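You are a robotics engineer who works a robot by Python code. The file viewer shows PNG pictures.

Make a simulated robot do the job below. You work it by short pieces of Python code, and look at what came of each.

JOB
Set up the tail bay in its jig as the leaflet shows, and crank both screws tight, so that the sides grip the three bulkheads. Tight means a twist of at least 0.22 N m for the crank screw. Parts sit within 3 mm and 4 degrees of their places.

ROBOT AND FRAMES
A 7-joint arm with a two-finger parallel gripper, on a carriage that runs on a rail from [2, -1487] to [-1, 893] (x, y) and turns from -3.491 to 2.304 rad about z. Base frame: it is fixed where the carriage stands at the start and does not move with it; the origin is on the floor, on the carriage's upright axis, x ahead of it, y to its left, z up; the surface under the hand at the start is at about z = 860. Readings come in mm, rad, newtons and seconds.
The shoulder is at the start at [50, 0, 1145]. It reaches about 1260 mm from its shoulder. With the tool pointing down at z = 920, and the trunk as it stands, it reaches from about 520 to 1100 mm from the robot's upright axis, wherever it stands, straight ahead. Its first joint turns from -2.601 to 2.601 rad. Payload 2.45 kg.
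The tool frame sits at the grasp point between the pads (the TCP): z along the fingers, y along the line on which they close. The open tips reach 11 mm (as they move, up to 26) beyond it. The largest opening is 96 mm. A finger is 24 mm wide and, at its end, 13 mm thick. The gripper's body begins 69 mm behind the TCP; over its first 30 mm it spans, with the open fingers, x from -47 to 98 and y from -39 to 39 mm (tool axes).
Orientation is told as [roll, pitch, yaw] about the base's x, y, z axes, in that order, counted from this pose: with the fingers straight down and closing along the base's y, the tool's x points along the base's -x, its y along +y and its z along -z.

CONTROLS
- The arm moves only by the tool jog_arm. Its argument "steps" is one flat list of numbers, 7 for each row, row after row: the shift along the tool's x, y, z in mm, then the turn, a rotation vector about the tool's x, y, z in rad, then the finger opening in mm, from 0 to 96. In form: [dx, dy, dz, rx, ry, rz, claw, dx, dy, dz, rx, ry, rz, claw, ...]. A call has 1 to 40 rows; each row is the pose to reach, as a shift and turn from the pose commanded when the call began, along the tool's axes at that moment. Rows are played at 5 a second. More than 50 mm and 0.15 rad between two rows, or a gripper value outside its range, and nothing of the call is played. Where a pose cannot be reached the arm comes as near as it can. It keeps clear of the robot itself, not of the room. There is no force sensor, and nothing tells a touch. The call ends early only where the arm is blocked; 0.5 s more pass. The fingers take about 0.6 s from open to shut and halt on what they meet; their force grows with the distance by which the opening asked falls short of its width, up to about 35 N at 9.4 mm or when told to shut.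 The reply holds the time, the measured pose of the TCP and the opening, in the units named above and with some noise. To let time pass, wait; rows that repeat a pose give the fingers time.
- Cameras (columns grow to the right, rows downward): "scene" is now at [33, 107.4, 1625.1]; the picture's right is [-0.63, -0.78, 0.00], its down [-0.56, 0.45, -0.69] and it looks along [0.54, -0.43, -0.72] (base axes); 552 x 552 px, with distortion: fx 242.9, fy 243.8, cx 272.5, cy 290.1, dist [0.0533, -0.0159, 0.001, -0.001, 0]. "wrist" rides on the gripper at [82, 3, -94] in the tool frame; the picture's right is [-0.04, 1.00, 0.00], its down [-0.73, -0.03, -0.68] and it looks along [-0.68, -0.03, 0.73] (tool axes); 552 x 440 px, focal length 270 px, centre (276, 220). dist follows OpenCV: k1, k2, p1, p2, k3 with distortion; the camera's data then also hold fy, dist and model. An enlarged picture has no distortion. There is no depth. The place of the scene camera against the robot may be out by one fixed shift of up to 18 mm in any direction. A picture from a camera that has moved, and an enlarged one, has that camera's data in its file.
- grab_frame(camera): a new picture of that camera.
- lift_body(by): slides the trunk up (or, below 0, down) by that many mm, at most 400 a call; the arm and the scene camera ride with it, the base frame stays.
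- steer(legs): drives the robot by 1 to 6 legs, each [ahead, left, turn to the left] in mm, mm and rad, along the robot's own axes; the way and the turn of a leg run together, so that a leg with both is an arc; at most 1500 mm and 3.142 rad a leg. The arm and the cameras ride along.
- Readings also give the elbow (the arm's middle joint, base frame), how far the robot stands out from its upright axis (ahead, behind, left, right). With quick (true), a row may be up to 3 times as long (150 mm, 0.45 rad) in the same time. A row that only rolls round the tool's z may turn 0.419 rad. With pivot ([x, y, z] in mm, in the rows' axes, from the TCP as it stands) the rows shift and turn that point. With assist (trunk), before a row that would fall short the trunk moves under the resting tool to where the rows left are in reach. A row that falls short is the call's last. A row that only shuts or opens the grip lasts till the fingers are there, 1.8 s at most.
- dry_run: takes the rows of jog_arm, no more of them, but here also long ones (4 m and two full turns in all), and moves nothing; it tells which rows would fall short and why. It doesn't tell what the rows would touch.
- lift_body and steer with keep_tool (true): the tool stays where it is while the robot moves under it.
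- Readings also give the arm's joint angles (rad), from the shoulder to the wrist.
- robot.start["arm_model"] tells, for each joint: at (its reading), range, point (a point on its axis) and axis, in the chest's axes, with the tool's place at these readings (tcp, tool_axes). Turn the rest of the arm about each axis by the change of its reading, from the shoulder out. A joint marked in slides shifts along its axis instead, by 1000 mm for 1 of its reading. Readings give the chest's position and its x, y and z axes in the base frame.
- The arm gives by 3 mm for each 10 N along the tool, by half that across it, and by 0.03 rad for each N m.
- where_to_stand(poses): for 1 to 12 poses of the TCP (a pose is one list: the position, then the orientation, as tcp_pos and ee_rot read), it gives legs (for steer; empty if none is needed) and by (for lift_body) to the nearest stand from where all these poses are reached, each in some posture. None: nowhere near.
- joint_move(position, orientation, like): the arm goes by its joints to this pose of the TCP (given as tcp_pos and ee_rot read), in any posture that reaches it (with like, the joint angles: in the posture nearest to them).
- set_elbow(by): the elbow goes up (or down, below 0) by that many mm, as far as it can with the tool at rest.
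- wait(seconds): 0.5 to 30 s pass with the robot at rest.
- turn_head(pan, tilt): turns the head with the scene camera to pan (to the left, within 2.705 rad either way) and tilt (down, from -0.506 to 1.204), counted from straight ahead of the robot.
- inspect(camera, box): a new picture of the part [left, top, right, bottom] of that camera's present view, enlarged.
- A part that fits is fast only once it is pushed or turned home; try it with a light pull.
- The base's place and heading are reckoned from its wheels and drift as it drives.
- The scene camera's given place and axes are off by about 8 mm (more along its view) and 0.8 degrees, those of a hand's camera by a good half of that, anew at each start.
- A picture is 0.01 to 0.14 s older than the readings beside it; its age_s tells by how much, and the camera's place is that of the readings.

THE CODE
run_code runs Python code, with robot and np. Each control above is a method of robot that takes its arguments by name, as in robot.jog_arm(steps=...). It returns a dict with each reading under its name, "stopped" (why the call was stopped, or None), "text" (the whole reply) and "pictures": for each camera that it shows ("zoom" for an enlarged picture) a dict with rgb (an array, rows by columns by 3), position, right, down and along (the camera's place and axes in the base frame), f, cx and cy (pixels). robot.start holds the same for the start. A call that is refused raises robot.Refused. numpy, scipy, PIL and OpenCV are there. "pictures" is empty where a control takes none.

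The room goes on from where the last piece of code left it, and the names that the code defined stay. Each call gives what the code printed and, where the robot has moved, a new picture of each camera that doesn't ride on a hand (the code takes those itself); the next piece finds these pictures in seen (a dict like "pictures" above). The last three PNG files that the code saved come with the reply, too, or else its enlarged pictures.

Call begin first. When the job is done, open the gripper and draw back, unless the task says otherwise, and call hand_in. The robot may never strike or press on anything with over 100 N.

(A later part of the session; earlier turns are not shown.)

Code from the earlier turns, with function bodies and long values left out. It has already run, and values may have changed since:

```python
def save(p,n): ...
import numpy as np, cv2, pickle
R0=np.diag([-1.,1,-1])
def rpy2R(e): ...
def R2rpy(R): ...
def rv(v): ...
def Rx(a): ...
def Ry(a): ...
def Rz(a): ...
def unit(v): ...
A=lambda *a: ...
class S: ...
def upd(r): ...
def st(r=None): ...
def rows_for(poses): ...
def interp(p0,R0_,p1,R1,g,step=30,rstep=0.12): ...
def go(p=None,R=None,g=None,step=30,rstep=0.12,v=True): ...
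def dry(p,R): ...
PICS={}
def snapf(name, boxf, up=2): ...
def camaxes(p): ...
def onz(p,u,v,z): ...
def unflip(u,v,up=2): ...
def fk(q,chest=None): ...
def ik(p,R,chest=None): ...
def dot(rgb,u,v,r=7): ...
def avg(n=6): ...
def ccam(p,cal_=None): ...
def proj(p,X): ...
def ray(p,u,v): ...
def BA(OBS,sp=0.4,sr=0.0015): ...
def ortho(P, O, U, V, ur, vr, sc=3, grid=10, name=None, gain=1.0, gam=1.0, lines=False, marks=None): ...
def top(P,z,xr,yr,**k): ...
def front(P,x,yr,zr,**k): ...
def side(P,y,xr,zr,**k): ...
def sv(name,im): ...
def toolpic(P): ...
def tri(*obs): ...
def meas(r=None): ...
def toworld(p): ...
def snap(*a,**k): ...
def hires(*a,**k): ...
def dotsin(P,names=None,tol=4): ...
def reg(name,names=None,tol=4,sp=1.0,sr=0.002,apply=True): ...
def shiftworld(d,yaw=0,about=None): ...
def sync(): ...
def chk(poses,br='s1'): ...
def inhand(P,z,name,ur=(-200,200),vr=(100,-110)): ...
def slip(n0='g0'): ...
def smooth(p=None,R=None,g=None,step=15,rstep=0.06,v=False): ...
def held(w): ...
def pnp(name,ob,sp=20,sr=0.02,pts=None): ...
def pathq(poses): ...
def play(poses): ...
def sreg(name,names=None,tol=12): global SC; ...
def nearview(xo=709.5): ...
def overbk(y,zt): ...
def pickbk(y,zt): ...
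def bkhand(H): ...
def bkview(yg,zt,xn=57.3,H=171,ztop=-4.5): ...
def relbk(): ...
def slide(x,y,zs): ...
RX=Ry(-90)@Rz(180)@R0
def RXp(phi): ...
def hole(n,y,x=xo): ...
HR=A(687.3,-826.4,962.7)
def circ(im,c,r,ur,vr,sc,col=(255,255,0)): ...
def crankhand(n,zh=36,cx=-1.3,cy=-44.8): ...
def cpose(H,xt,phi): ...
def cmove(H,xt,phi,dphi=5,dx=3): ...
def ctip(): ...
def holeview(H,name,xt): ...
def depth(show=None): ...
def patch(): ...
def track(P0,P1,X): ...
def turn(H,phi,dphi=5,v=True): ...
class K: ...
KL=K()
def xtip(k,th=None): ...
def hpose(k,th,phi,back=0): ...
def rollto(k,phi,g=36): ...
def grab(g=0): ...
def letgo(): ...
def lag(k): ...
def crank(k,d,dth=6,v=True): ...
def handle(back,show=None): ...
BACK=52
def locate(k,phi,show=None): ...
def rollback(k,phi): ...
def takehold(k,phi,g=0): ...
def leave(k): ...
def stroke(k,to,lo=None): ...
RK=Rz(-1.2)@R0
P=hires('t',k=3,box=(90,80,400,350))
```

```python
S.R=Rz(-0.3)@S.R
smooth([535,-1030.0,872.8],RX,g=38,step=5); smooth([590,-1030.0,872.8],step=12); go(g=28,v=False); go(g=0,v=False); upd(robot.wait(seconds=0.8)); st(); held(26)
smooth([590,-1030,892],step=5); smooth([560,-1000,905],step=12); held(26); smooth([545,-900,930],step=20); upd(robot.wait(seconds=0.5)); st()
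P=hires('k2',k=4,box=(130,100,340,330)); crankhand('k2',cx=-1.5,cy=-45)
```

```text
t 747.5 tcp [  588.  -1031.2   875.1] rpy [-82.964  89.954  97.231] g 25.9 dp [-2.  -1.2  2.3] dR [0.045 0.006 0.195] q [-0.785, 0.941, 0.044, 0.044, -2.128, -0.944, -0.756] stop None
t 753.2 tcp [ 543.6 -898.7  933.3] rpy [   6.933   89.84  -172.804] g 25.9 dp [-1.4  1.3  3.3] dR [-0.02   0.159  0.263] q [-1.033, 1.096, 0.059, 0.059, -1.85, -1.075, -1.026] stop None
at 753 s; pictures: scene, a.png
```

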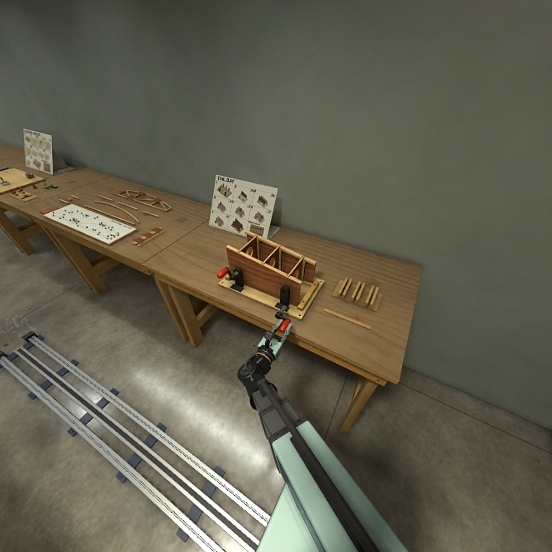

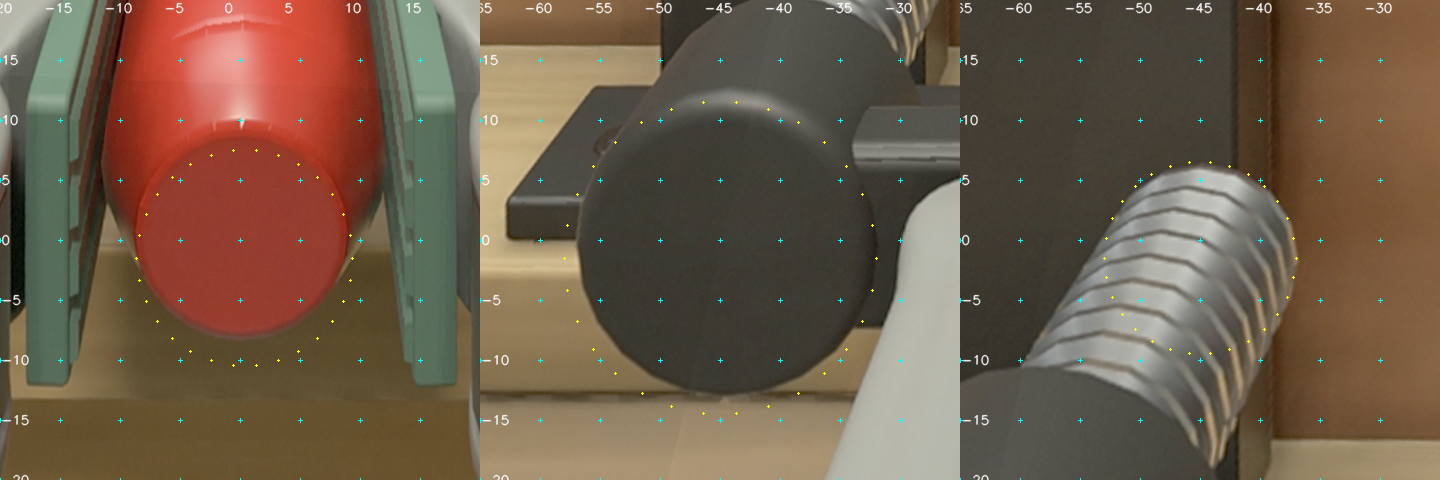

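```python
S.R=Rz(0.15)@S.R
S.c=A(-1.3,-45,98.5); S.off=A(1.2,-0.3,-2.3)
def holeview(H,name,xt):
    P=hires('t',k=6,box=(150,80,300,230)); Q=toolpic(P)
    zf=S.c[2]+H[0]-xt; ur=(-70,-20); vr=(25,-25)
    a=circ(ortho(Q,(0,0,zf),(0,1,0),(1,0,0),ur,vr,sc=10,grid=5,gam=0.5,gain=1.3),S.c[1::-1],8.3,ur,vr,10)
    snap('b','scene',[235,255,327,347],sv=False); sreg('b','CNR SRN SRF CFR')
    b=front('b',H[0],(H[1]+25,H[1]-25),(H[2]-25,H[2]+25),sc=10,grid=5,gam=0.5,gain=1.3)
    print('tip by readings',ctip()); return np.hstack([a,b])
p,R=cpose(HR,672,0); smooth(p,R,step=20); S.phi=0; S.xt=672
cmove(HR,683,0); upd(robot.wait(seconds=0.5)); st(); a=holeview(HR,'a',683)
cmove(HR,683,-86); upd(robot.wait(seconds=0.5)); st(); b=holeview(HR,'a',683); sv('a',np.vstack([a,b])); sv('c',cv2.resize(PICS['b']['rgb'],None,fx=2,fy=2))
```

```text
t 756.3 tcp [ 583.  -870.4  963.6] rpy [   8.709   89.954 -171.2  ] g 25.9 dp [-2.7  1.3  1.9] dR [-0.007  0.045  0.091] q [-1.0, 1.176, 0.075, 0.075, -1.826, -1.025, -1.105] stop None
['CFR', 'CNR', 'SRF', 'SRN']
pnp [ 0.786 -0.087 -0.287] [0.002 0.019 0.041] 0.046468659311585725
tip by readings [ 681.427 -825.243  962.217]
t 760.8 tcp [ 584.5 -828.6 1007.6] rpy [ 90.298   3.953 -90.126] g 25.9 dp [-1.2   -0.058  2.219] dR [-0.047 -0.297 -0.147] q [-1.038, 1.262, 0.084, 0.084, -1.761, -1.051, -2.712] stop None
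['CFR', 'CNR', 'SRF', 'SRN']
pnp [ 0.113 -0.178  0.067] [0.003 0.006 0.003] 0.043310271602990724
tip by readings [ 683.236 -827.047  963.129]
at 761 s; pictures: scene, a.png, c.png
```

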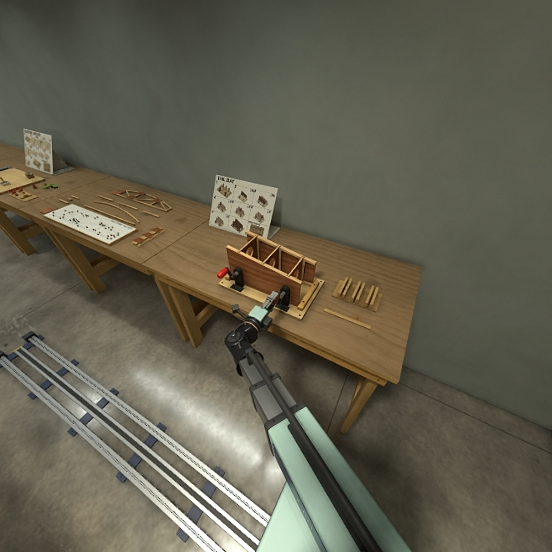

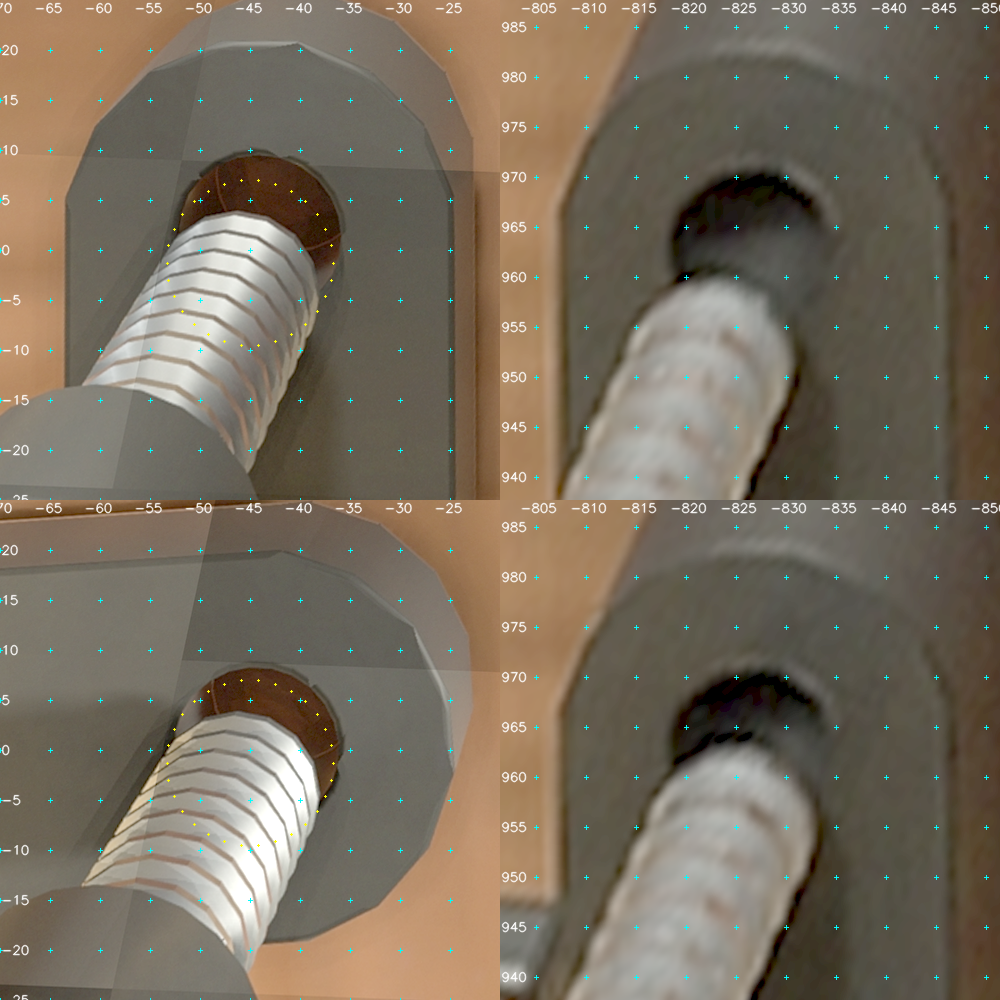

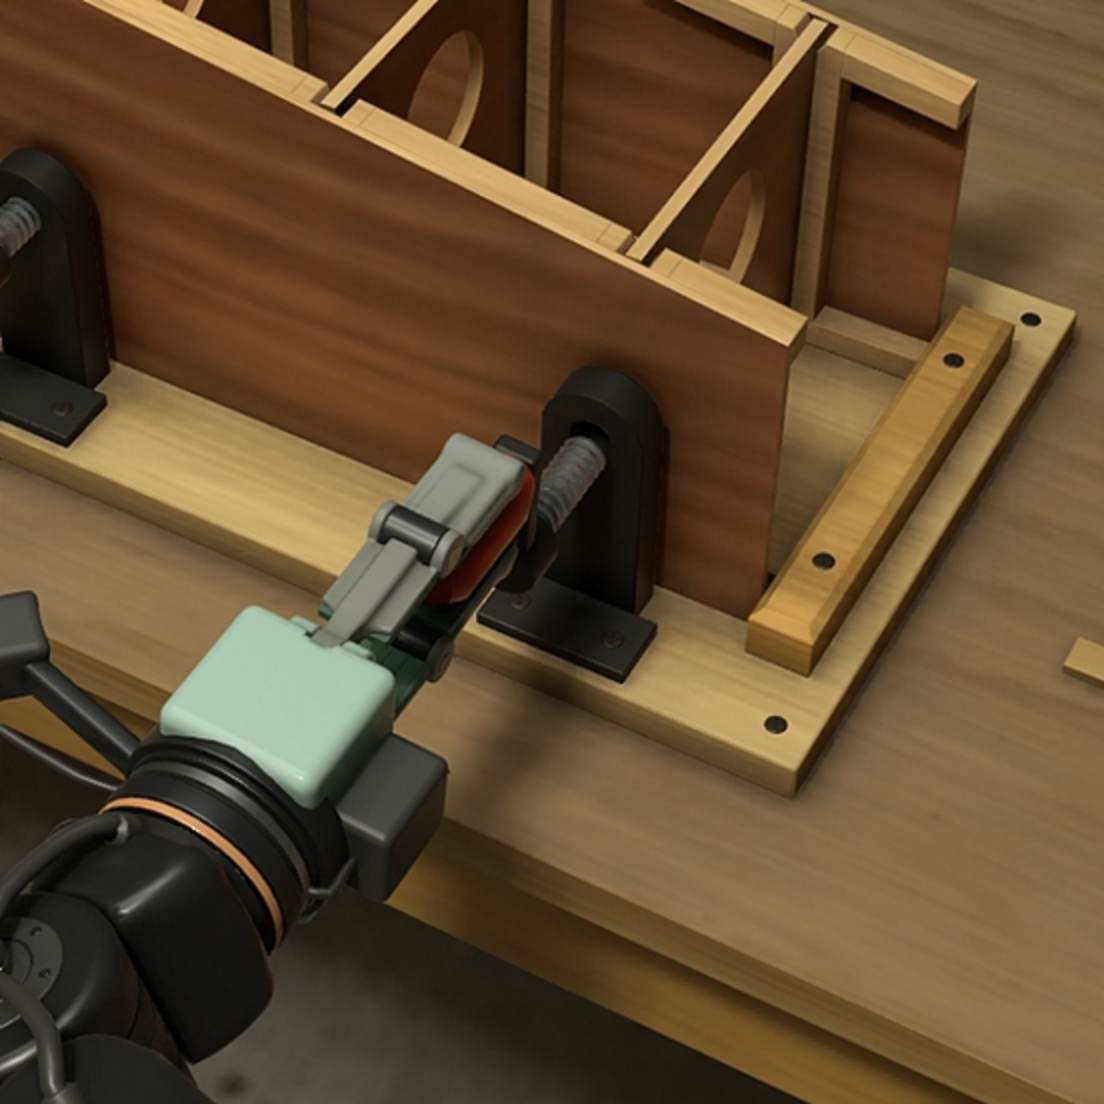

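```python
S.off=S.off+A(0.2,1.2,0.6)
cmove(HR,686,-86,dx=1); upd(robot.wait(seconds=0.5)); st(); sv('a',holeview(HR,'a',686))
```

```text
t 762.1 tcp [ 586.9 -826.3 1007.8] rpy [ 90.298   3.953 -90.241] g 25.9 dp [-2.     1.042  1.819] dR [-0.047 -0.297 -0.262] q [-1.037, 1.264, 0.086, 0.086, -1.761, -1.047, -2.712] stop None
['CFR', 'CNR', 'SRF', 'SRN']
pnp [ 0.001 -0.105  0.093] [ 0.006  0.004 -0.   ] 0.037649143837597876
tip by readings [ 685.639 -824.945  963.329]
at 762 s; pictures: scene, a.png
```

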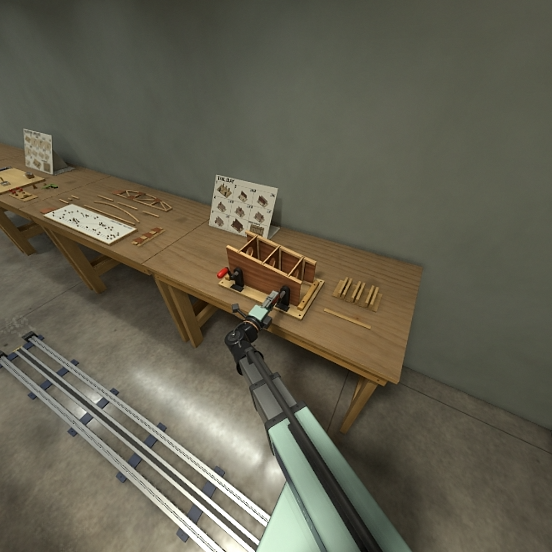

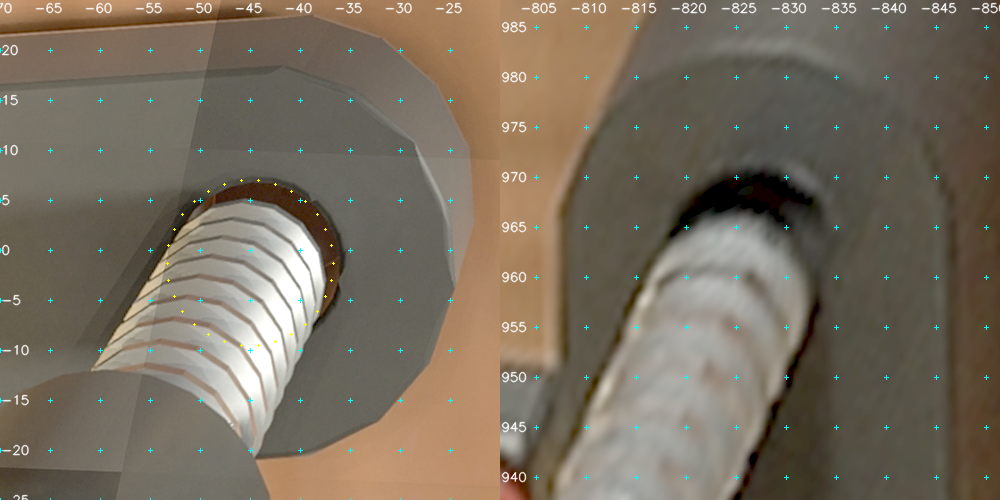

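```python
S.off=S.off+A(0,0,0.4)
for xt in (687.5,689,690.5,692,693.3):
    cmove(HR,xt,-86,dx=1); upd(robot.wait(seconds=0.5)); t=ctip(); print(xt,t,round(depth('c'),2))
    if xt-t[0]>3: break
sv('a',holeview(HR,'a',691.3))
```

```text
687.5 [ 687.339 -825.645  962.829] 95.7
689 [ 689.639 -825.845  961.529] 95.2
690.5 [ 691.295 -826.238  963.331] 95.8
692 [ 692.092 -826.64   963.531] 94.1
693.3 [ 692.097 -826.98   963.529] 94.1
['CFR', 'CNR', 'SRF', 'SRN']
pnp [ 0.008 -0.089  0.067] [0.004 0.    0.002] 0.03265450808089554
tip by readings [ 692.097 -826.98   963.529]
at 768 s; pictures: scene, c.png, a.png
```

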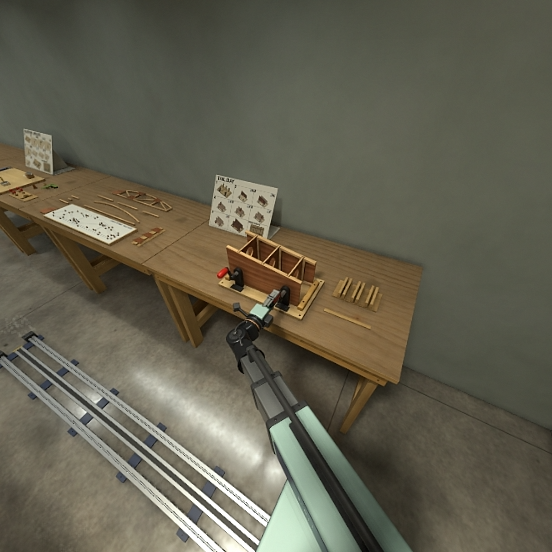

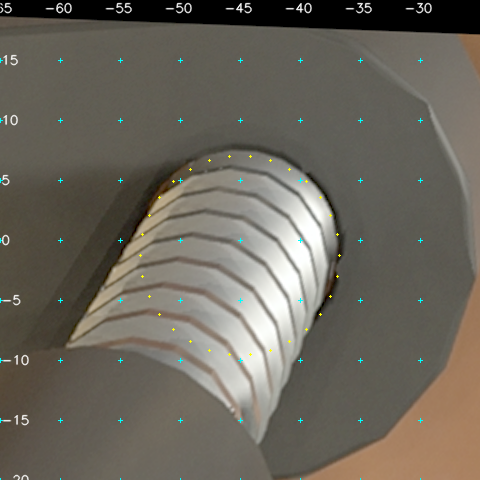

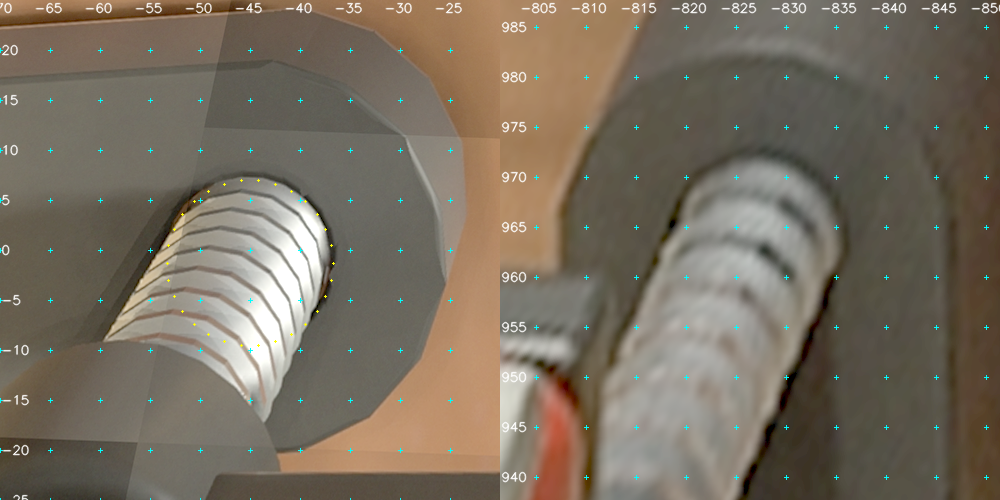

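```python
for ph in (-40,10,60,120,180,231):
    turn(HR,ph)
    if abs(S.xt-ctip()[0])>4.5: raise RuntimeError('no advance')
t0=ctip()[0]
cmove(HR,t0-3.3,S.phi,dx=1); upd(robot.wait(seconds=0.6)); print('pull: cmd',S.xt,'tip',ctip(),'face',depth('c'))
cmove(HR,t0-0.3,S.phi,dx=1); upd(robot.wait(seconds=0.6)); print('rest: cmd',S.xt,'tip',ctip(),'face',depth())
snap('b','scene',[235,255,327,347])
```

```text
phi -40 cmd 693.81 tip [ 693.094 -826.649  961.966] dR [-0.153 -0.044 -0.294] face 92.8 q [-1.792, -1.016, -1.869] g 25.9
phi 10 cmd 694.37 tip [ 694.009 -825.484  962.721] dR [-0.444 -0.134 -0.16 ] face 91.5 q [-1.838, -1.019, -0.927] g 25.9
phi 60 cmd 694.92 tip [ 692.903 -826.5    962.756] dR [ 0.321 -0.061 -0.355] face 90.2 q [-1.841, -1.049, -0.012] g 25.9
phi 120 cmd 695.59 tip [ 694.388 -826.895  962.225] dR [ 0.195  0.188 -0.108] face 90.4 q [-1.806, -1.072, 0.997] g 25.9
phi 180 cmd 696.26 tip [ 694.852 -826.104  961.85 ] dR [ 0.238 -0.138 -0.057] face 92.2 q [-1.772, -1.075, 1.976] g 25.9
phi 231 cmd 696.82 tip [ 694.56  -826.016  963.577] dR [-0.076 -0.053 -0.14 ] face 92.1 q [-1.752, -1.056, 2.815] g 25.9
pull: cmd 691.259720504405 tip [ 694.724 -825.696  963.691] face 92.10000000000045
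rest: cmd 694.259720504405 tip [ 694.724 -825.696  963.791] face 92.10000000000045
at 790 s; pictures: scene, a.png, c.png, b.png
```

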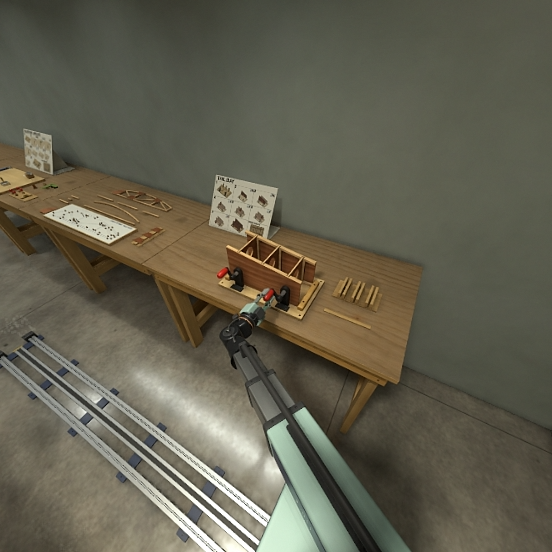

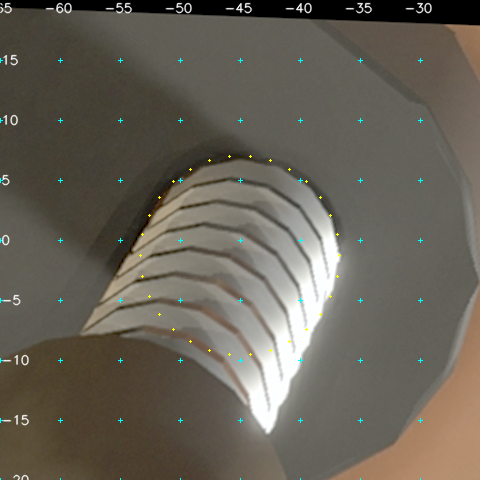

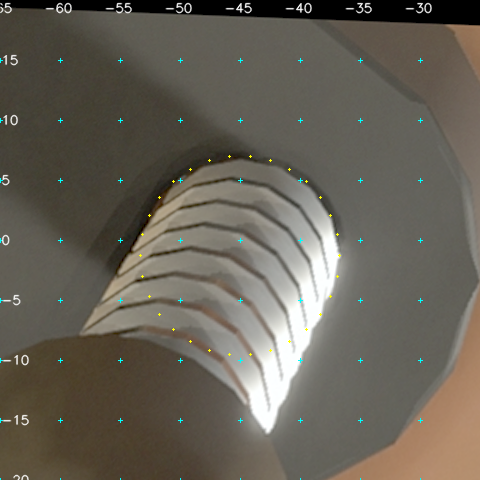

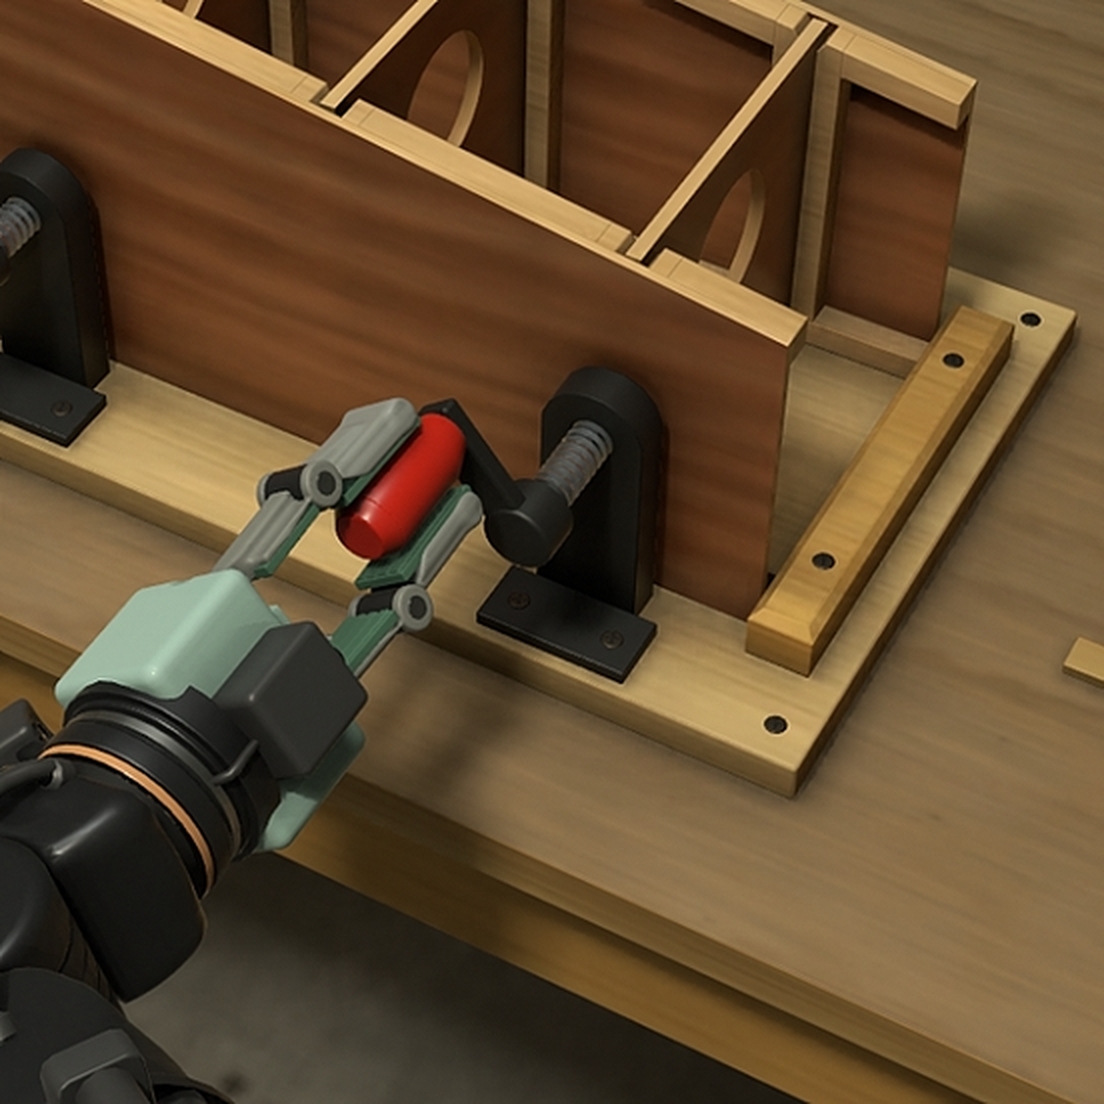

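```python
import inspect as _i
KR=K(); KR.H=HR; KR.th=231.3; KR.x0=691.3; KR.th0=-86; KR.lo=-86
leave(KR); st()
stroke(KR,480)
st()
snap('r1','scene',[235,255,327,347])
```

```text
t 793.0 tcp [ 546.8 -798.1  998.1] rpy [ 90.126 -38.847 -90.126] g 37.8 dp [-0.426 -0.861  1.425] dR [ 0.153 -0.098 -0.047] q [-1.119, 1.255, 0.089, 0.089, -1.728, -1.124, 2.815] stop None
  handle [0.258 0.002] area 0.99 tang -0.39 rad -0.04
grab 25.8 [-0.35  0.89 -0.52 -0.05]
th 293.1 tip 695.51 lag t,r,x,roll [-0.5   2.86 -0.51 -0.12] g 25.8 q7 -1.613
th 355.4 tip 696.2 lag t,r,x,roll [-2.25  1.63 -0.5   0.06] g 25.8 q7 -0.436
th 417.7 tip 696.9 lag t,r,x,roll [-1.94 -0.55 -1.    0.28] g 25.8 q7 0.703
th 480.0 tip 697.59 lag t,r,x,roll [-0.41 -0.29 -1.29  0.26] g 25.8 q7 1.756
t 815.6 tcp [ 549.2 -802.8  924.5] rpy [-89.84  -73.109  89.782] g 37.7 dp [-0.789  0.1    2.244] dR [-0.088  0.047 -0.064] q [-1.11, 1.145, 0.101, 0.101, -1.784, -1.131, 1.749] stop None
at 816 s; pictures: scene, c.png, r1.png
```

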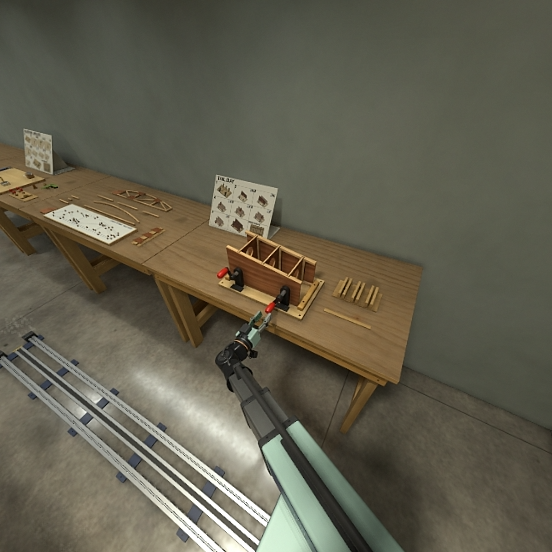

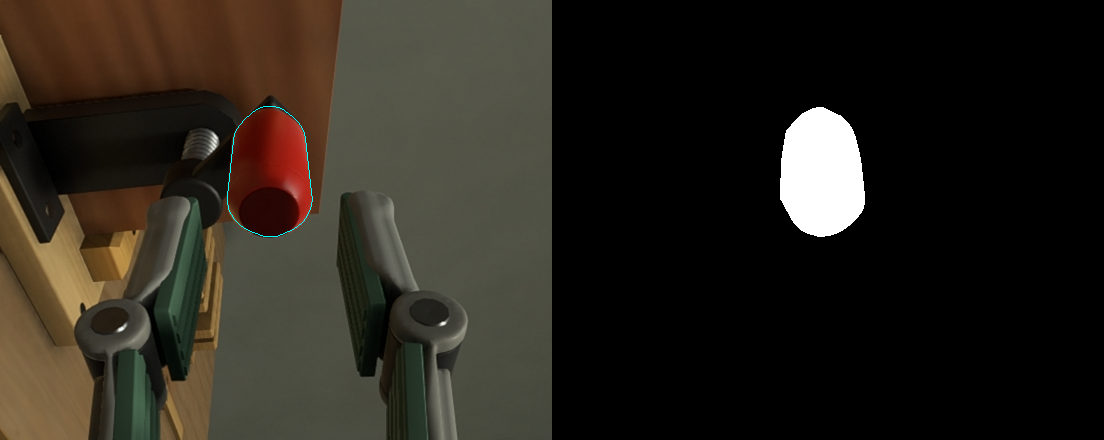

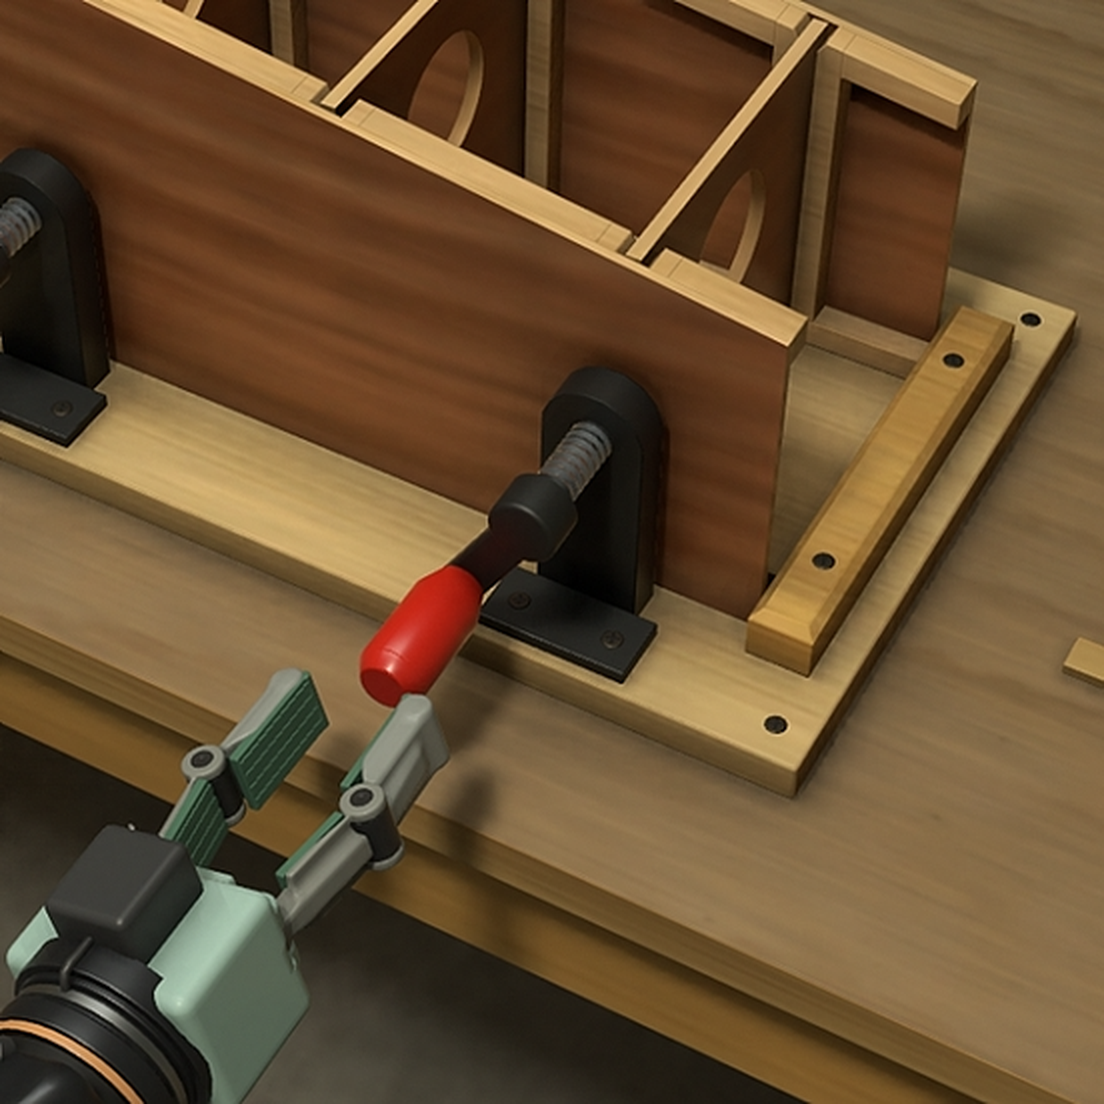

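```python
stroke(KR,780)
stroke(KR,1015)
st()
snap('r1','scene',[235,255,327,347])
```

```text
handle [1.629 0.836] area 1.01 tang 1.7 rad 0.23
  handle [-0.455  0.978] area 1.01 tang -0.08 rad -0.81
grab 25.7 [ 1.26 -1.23 -0.81 -0.05]
th 556.5 tip 698.44 lag t,r,x,roll [ 2.29  0.86 -0.54 -0.16] g 25.7 q7 -1.395
th 631.0 tip 699.27 lag t,r,x,roll [ 1.16  1.83 -1.97 -0.02] g 25.7 q7 -0.113
th 705.5 tip 700.09 lag t,r,x,roll [-0.61  0.82 -1.79 -0.31] g 25.7 q7 1.269
th 780.0 tip 700.92 lag t,r,x,roll [-2.08 -0.81 -2.52 -0.33] g 25.7 q7 2.632
  handle [-0.808  2.162] area 0.99 tang -1.71 rad -1.09
  handle [0.728 1.046] area 0.98 tang 0.15 rad -1.03
grab 25.8 [-1.85 -1.72 -2.5   0.01]
th 857.0 tip 701.78 lag t,r,x,roll [ 1.3  -1.71 -3.18 -0.26] g 25.8 q7 -1.244
th 936.0 tip 702.66 lag t,r,x,roll [ 2.52  1.01 -1.76  0.19] g 25.8 q7 0.047
th 1015.0 tip 703.53 lag t,r,x,roll [-0.03  1.24 -2.03 -0.13] g 25.8 q7 1.431
t 863.5 tcp [ 555.2 -843.8 1003.4] rpy [-90.585 -60.791  90.413] g 38.3 dp [-0.733  0.802  1.035] dR [-0.19  -0.285 -0.098] q [-1.068, 1.241, 0.072, 0.072, -1.761, -1.077, 1.44] stop None
at 864 s; pictures: scene, c.png, r1.png
```

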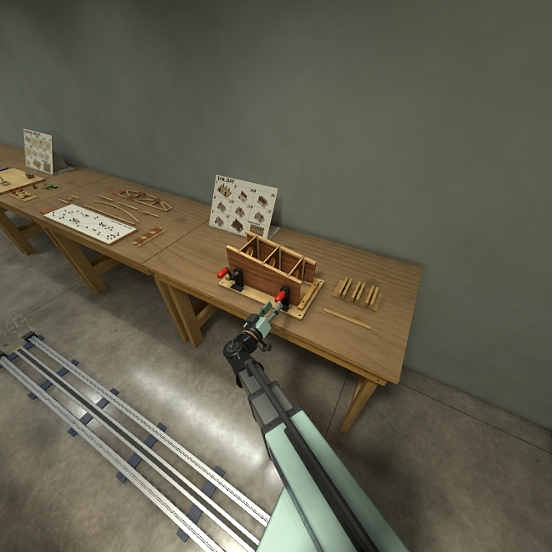

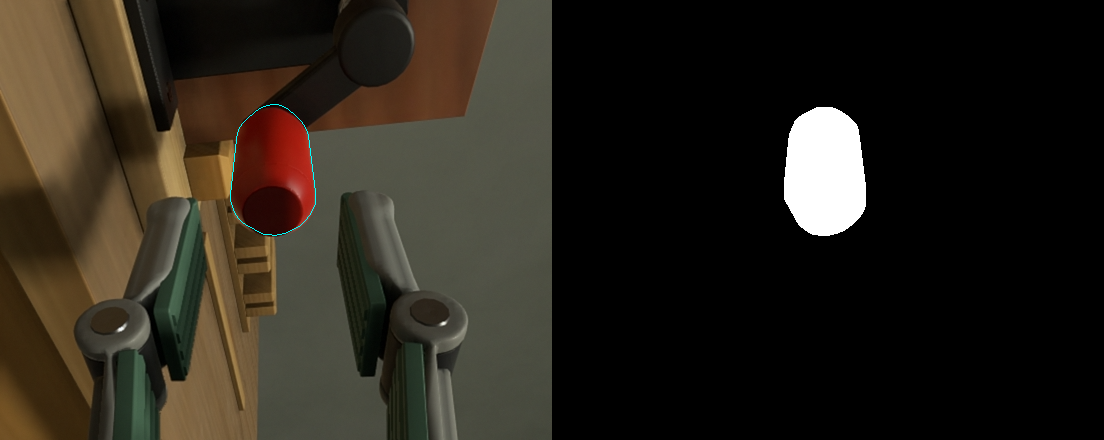

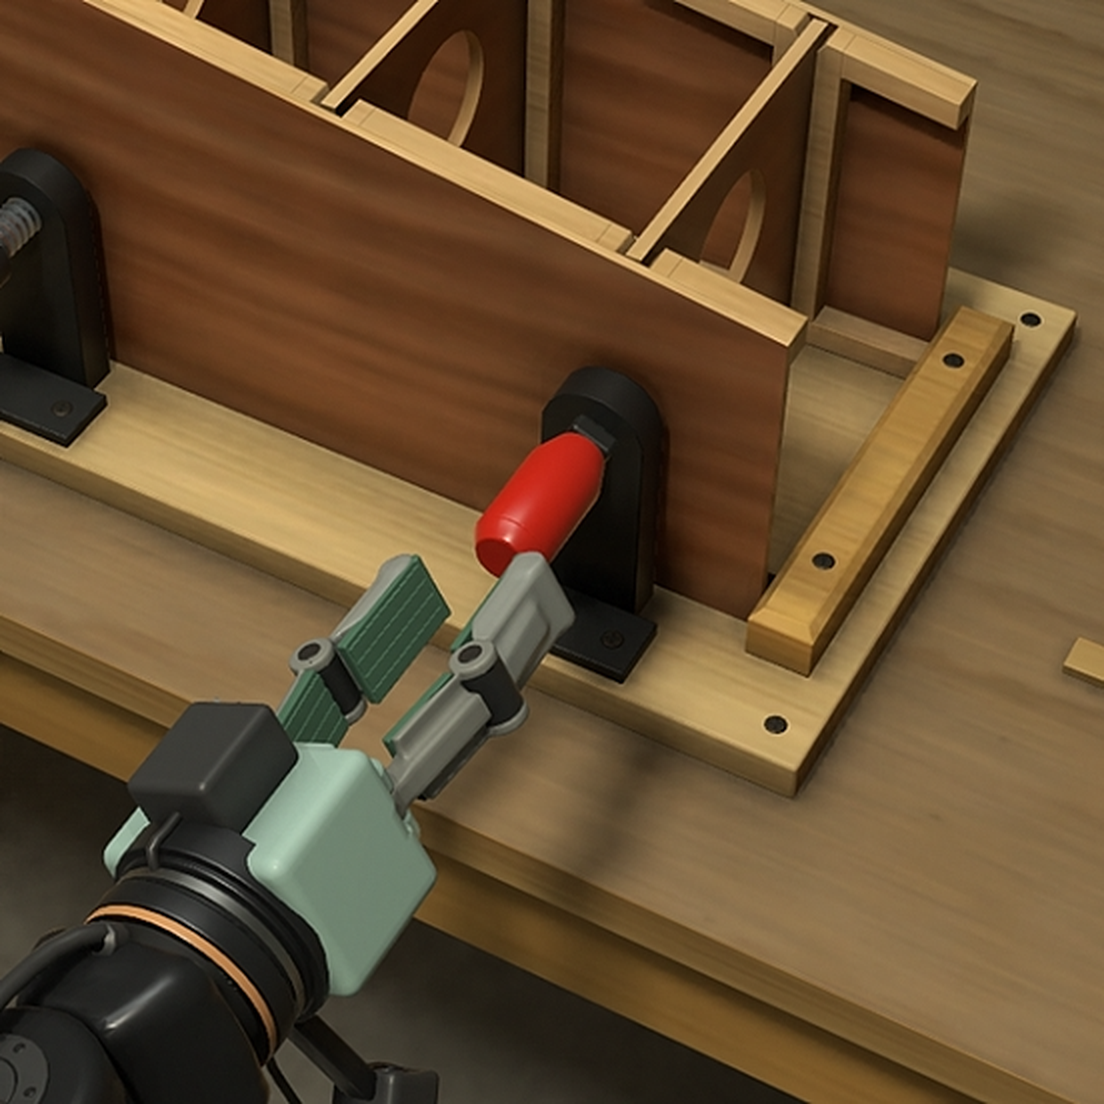

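```python
hires('base0',k=3,box=[205,220,335,350])
stroke(KR,1320)
stroke(KR,1560)
st()
snap('r1','scene',[235,255,327,347])
```

```text
handle [2.558 0.415] area 0.96 tang -2.43 rad -0.81
  handle [-0.461 -0.309] area 0.97 tang 0.63 rad -0.44
grab 25.9 [-0.8   0.21 -1.91  0.13]
th 1089.5 tip 704.36 lag t,r,x,roll [-1.64 -0.45 -2.16  0.26] g 25.9 q7 -1.244
th 1166.4 tip 705.22 lag t,r,x,roll [-0.65 -1.97 -1.32  0.18] g 25.9 q7 0.115
th 1243.2 tip 706.07 lag t,r,x,roll [ 0.8  -1.77 -2.87 -0.15] g 25.9 q7 1.363
th 1320.0 tip 706.92 lag t,r,x,roll [ 0.35  1.01 -1.62  0.07] g 25.9 q7 2.644
  handle [-0.037  0.059] area 1.01 tang -0.1 rad -0.22
grab 26.1 [ 1.6   1.97 -1.42 -0.1 ]
th 1379.9 tip 707.59 lag t,r,x,roll [-1.15  0.74 -0.09 -0.03] g 26.1 q7 -1.649
th 1439.9 tip 708.25 lag t,r,x,roll [-0.65  0.4  -0.65 -0.04] g 26.1 q7 -0.508
th 1500.0 tip 708.92 lag t,r,x,roll [-0.61 -1.3  -1.42  0.08] g 26.1 q7 0.579
th 1560.0 tip 709.59 lag t,r,x,roll [ 0.76 -1.11 -0.59 -0.13] g 26.1 q7 1.588
t 909.6 tcp [ 562.  -803.8  922.4] rpy [-89.897 -63.885  90.012] g 37.8 dp [ 0.011 -0.9    0.144] dR [-0.247  0.045  0.104] q [-1.093, 1.148, 0.103, 0.103, -1.792, -1.115, 1.59] stop None
at 910 s; pictures: scene, c.png, r1.png
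```

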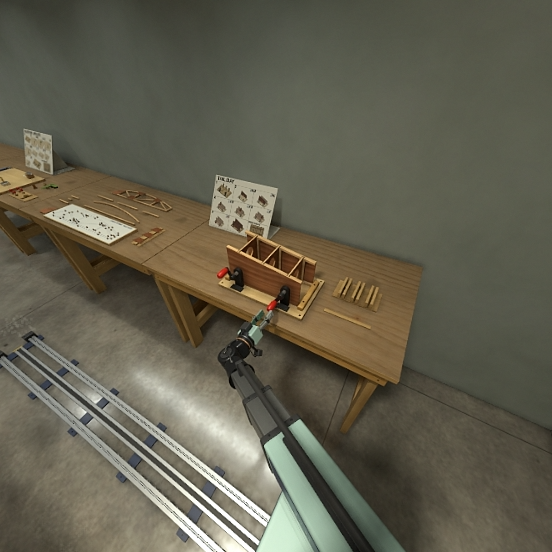

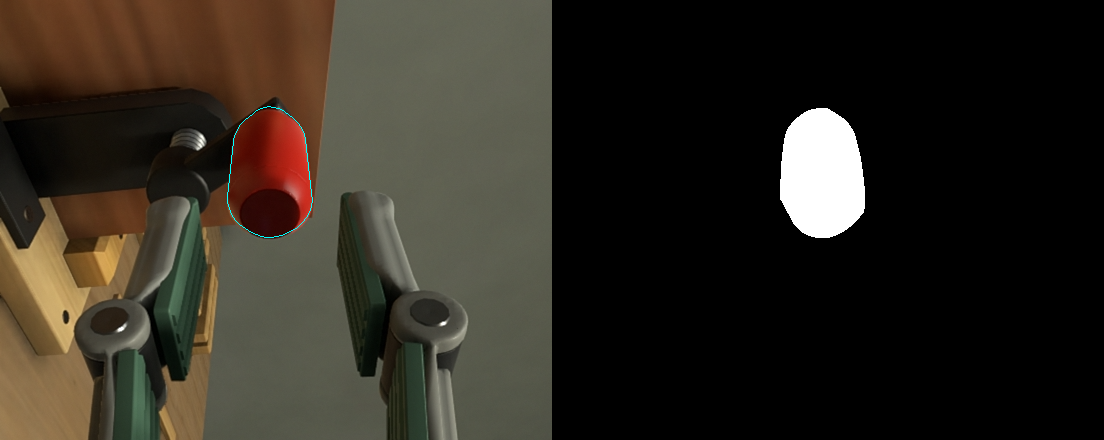

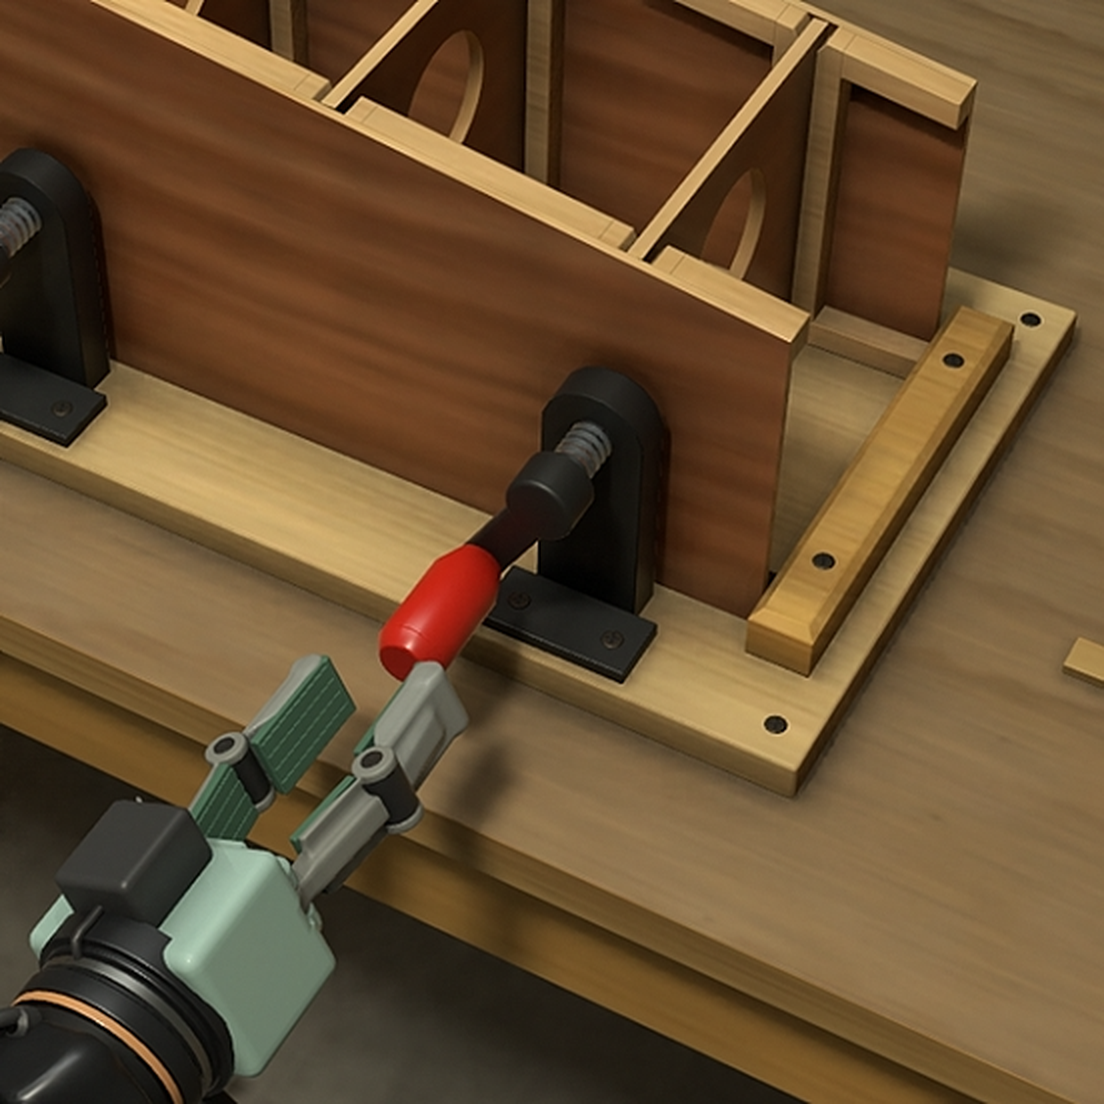

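```python
def switch(a,b):
    rollback(a,0)
    p=S.p.copy(); p[0]=535; smooth(p,RXp(0),step=20)
    q=hpose(b,b.th,0,BACK)[0]; q[0]=535; smooth(q,RXp(0),step=35)
    S.phi=0; locate(b,0,'c')
S.off=A(1.0,0.5,-1.0)
p=hpose(KR,KR.th,S.phi,BACK)[0]; go(p,v=False)
switch(KR,KL); st()
snap('l1','scene',[205,245,297,337])
```

```text
handle [0.088 3.087] area 1.0 tang 2.52 rad -1.19
  handle [-0.238  0.07 ] area 1.01 tang -0.31 rad -0.12
t 918.4 tcp [ 558.7 -566.5 1004.3] rpy [-148.281   89.782   31.685] g 37.8 dp [-0.267 -0.083  1.307] dR [ 0.114 -0.185 -0.034] q [-1.234, 1.339, 0.194, 0.194, -1.66, -1.223, -1.321] stop None
at 918 s; pictures: scene, c.png, l1.png
```

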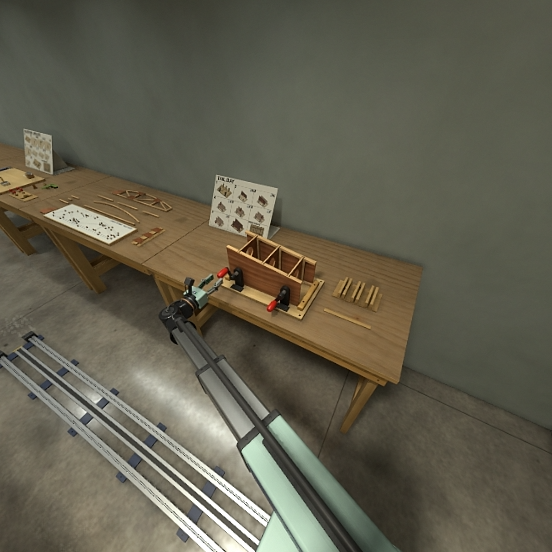

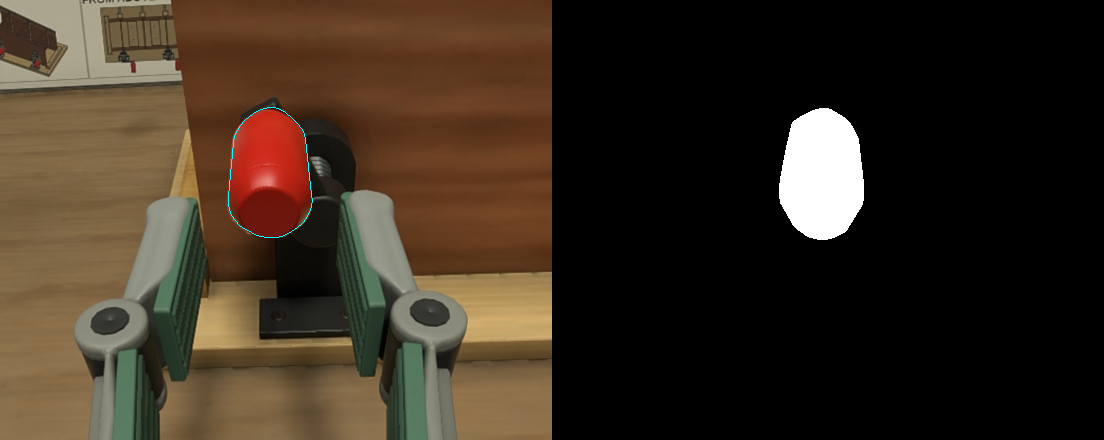

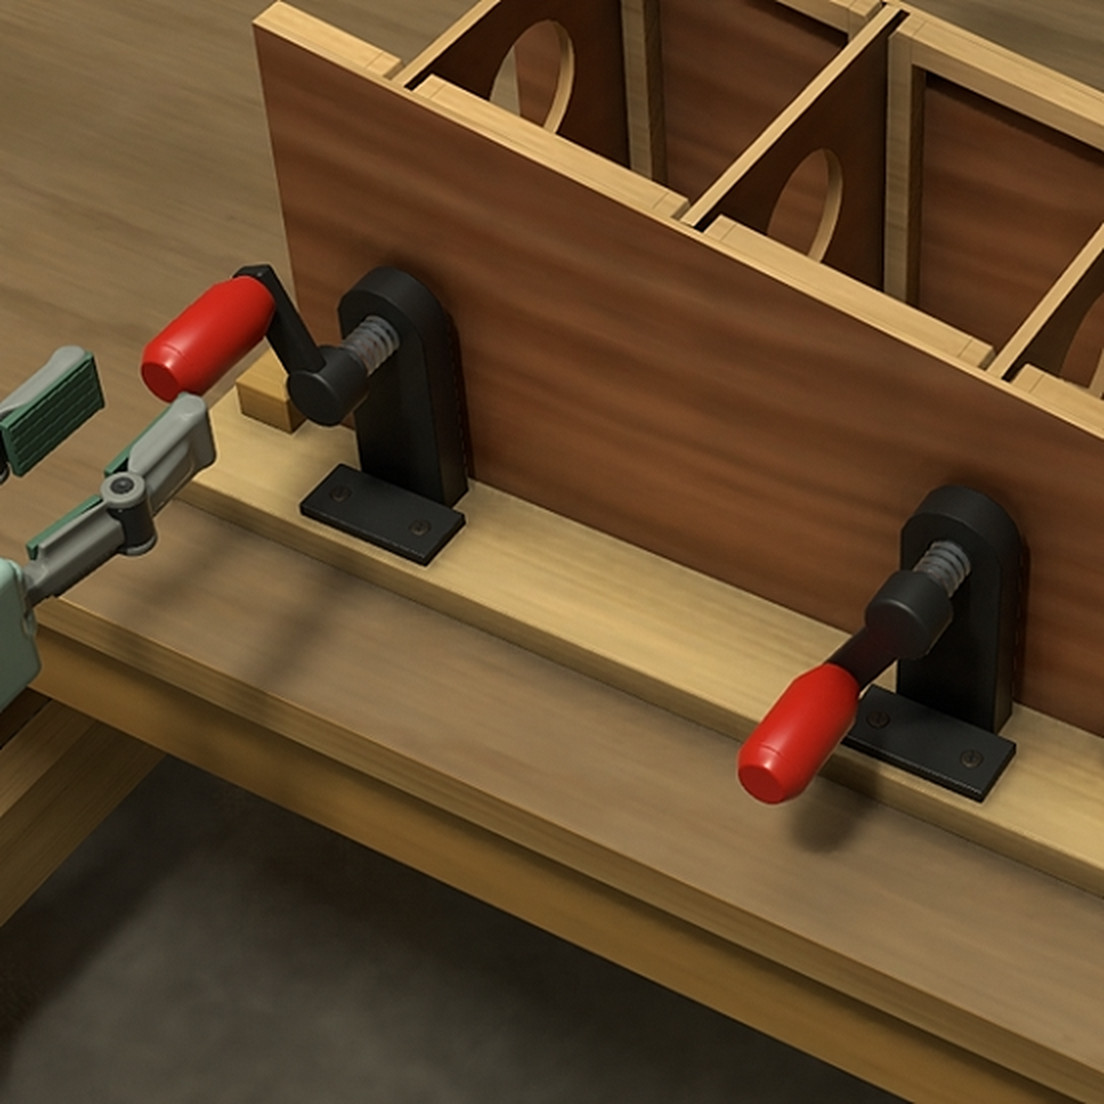

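```python
stroke(KL,1560)
snap('l1','scene',[205,245,297,337])
takehold(KL,KL.lo)
for i in range(4):
    crank(KL,(1690-KL.th)/(4-i),dth=5); l=lag(KL)
    if abs(l[0])>3 or abs(l[3])>1: raise RuntimeError('resistance')
leave(KL)
snap('l2','scene',[205,245,297,337])
```

```text
handle [-0.352 -0.788] area 1.03 tang -0.32 rad -1.1
grab 26.1 [0.41 0.99 0.44 0.08]
th 1403.5 tip 707.83 lag t,r,x,roll [-1.74  2.51  1.27  0.26] g 26.1 q7 -1.311
th 1481.7 tip 708.7 lag t,r,x,roll [-2.88 -1.41 -0.3   0.52] g 26.1 q7 0.127
th 1560.0 tip 709.57 lag t,r,x,roll [-2.4  -1.44  0.13  0.52] g 26.1 q7 1.477
  handle [-0.079  1.03 ] area 1.03 tang 0.18 rad -0.71
grab 26.0 [ 0.28 -1.18 -0.67  0.08]
th 1592.7 tip 709.93 lag t,r,x,roll [ 2.24 -1.44 -0.53 -0.22] g 26.0 q7 -2.096
th 1625.1 tip 710.29 lag t,r,x,roll [ 2.34 -0.61 -0.49 -0.17] g 26.0 q7 -1.557
th 1657.6 tip 710.65 lag t,r,x,roll [ 3.09 -0.82 -1.45 -0.44] g 26.0 q7 -1.018
Traceback (most recent call last):
  File "code101", line 6, in <module>
    if abs(l[0])>3 or abs(l[3])>1: raise RuntimeError('resistance')
                                   ^^^^^^^^^^^^^^^^^^^^^^^^^^^^^^^^
RuntimeError: resistance
at 950 s; pictures: scene, l1.png, c.png
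```

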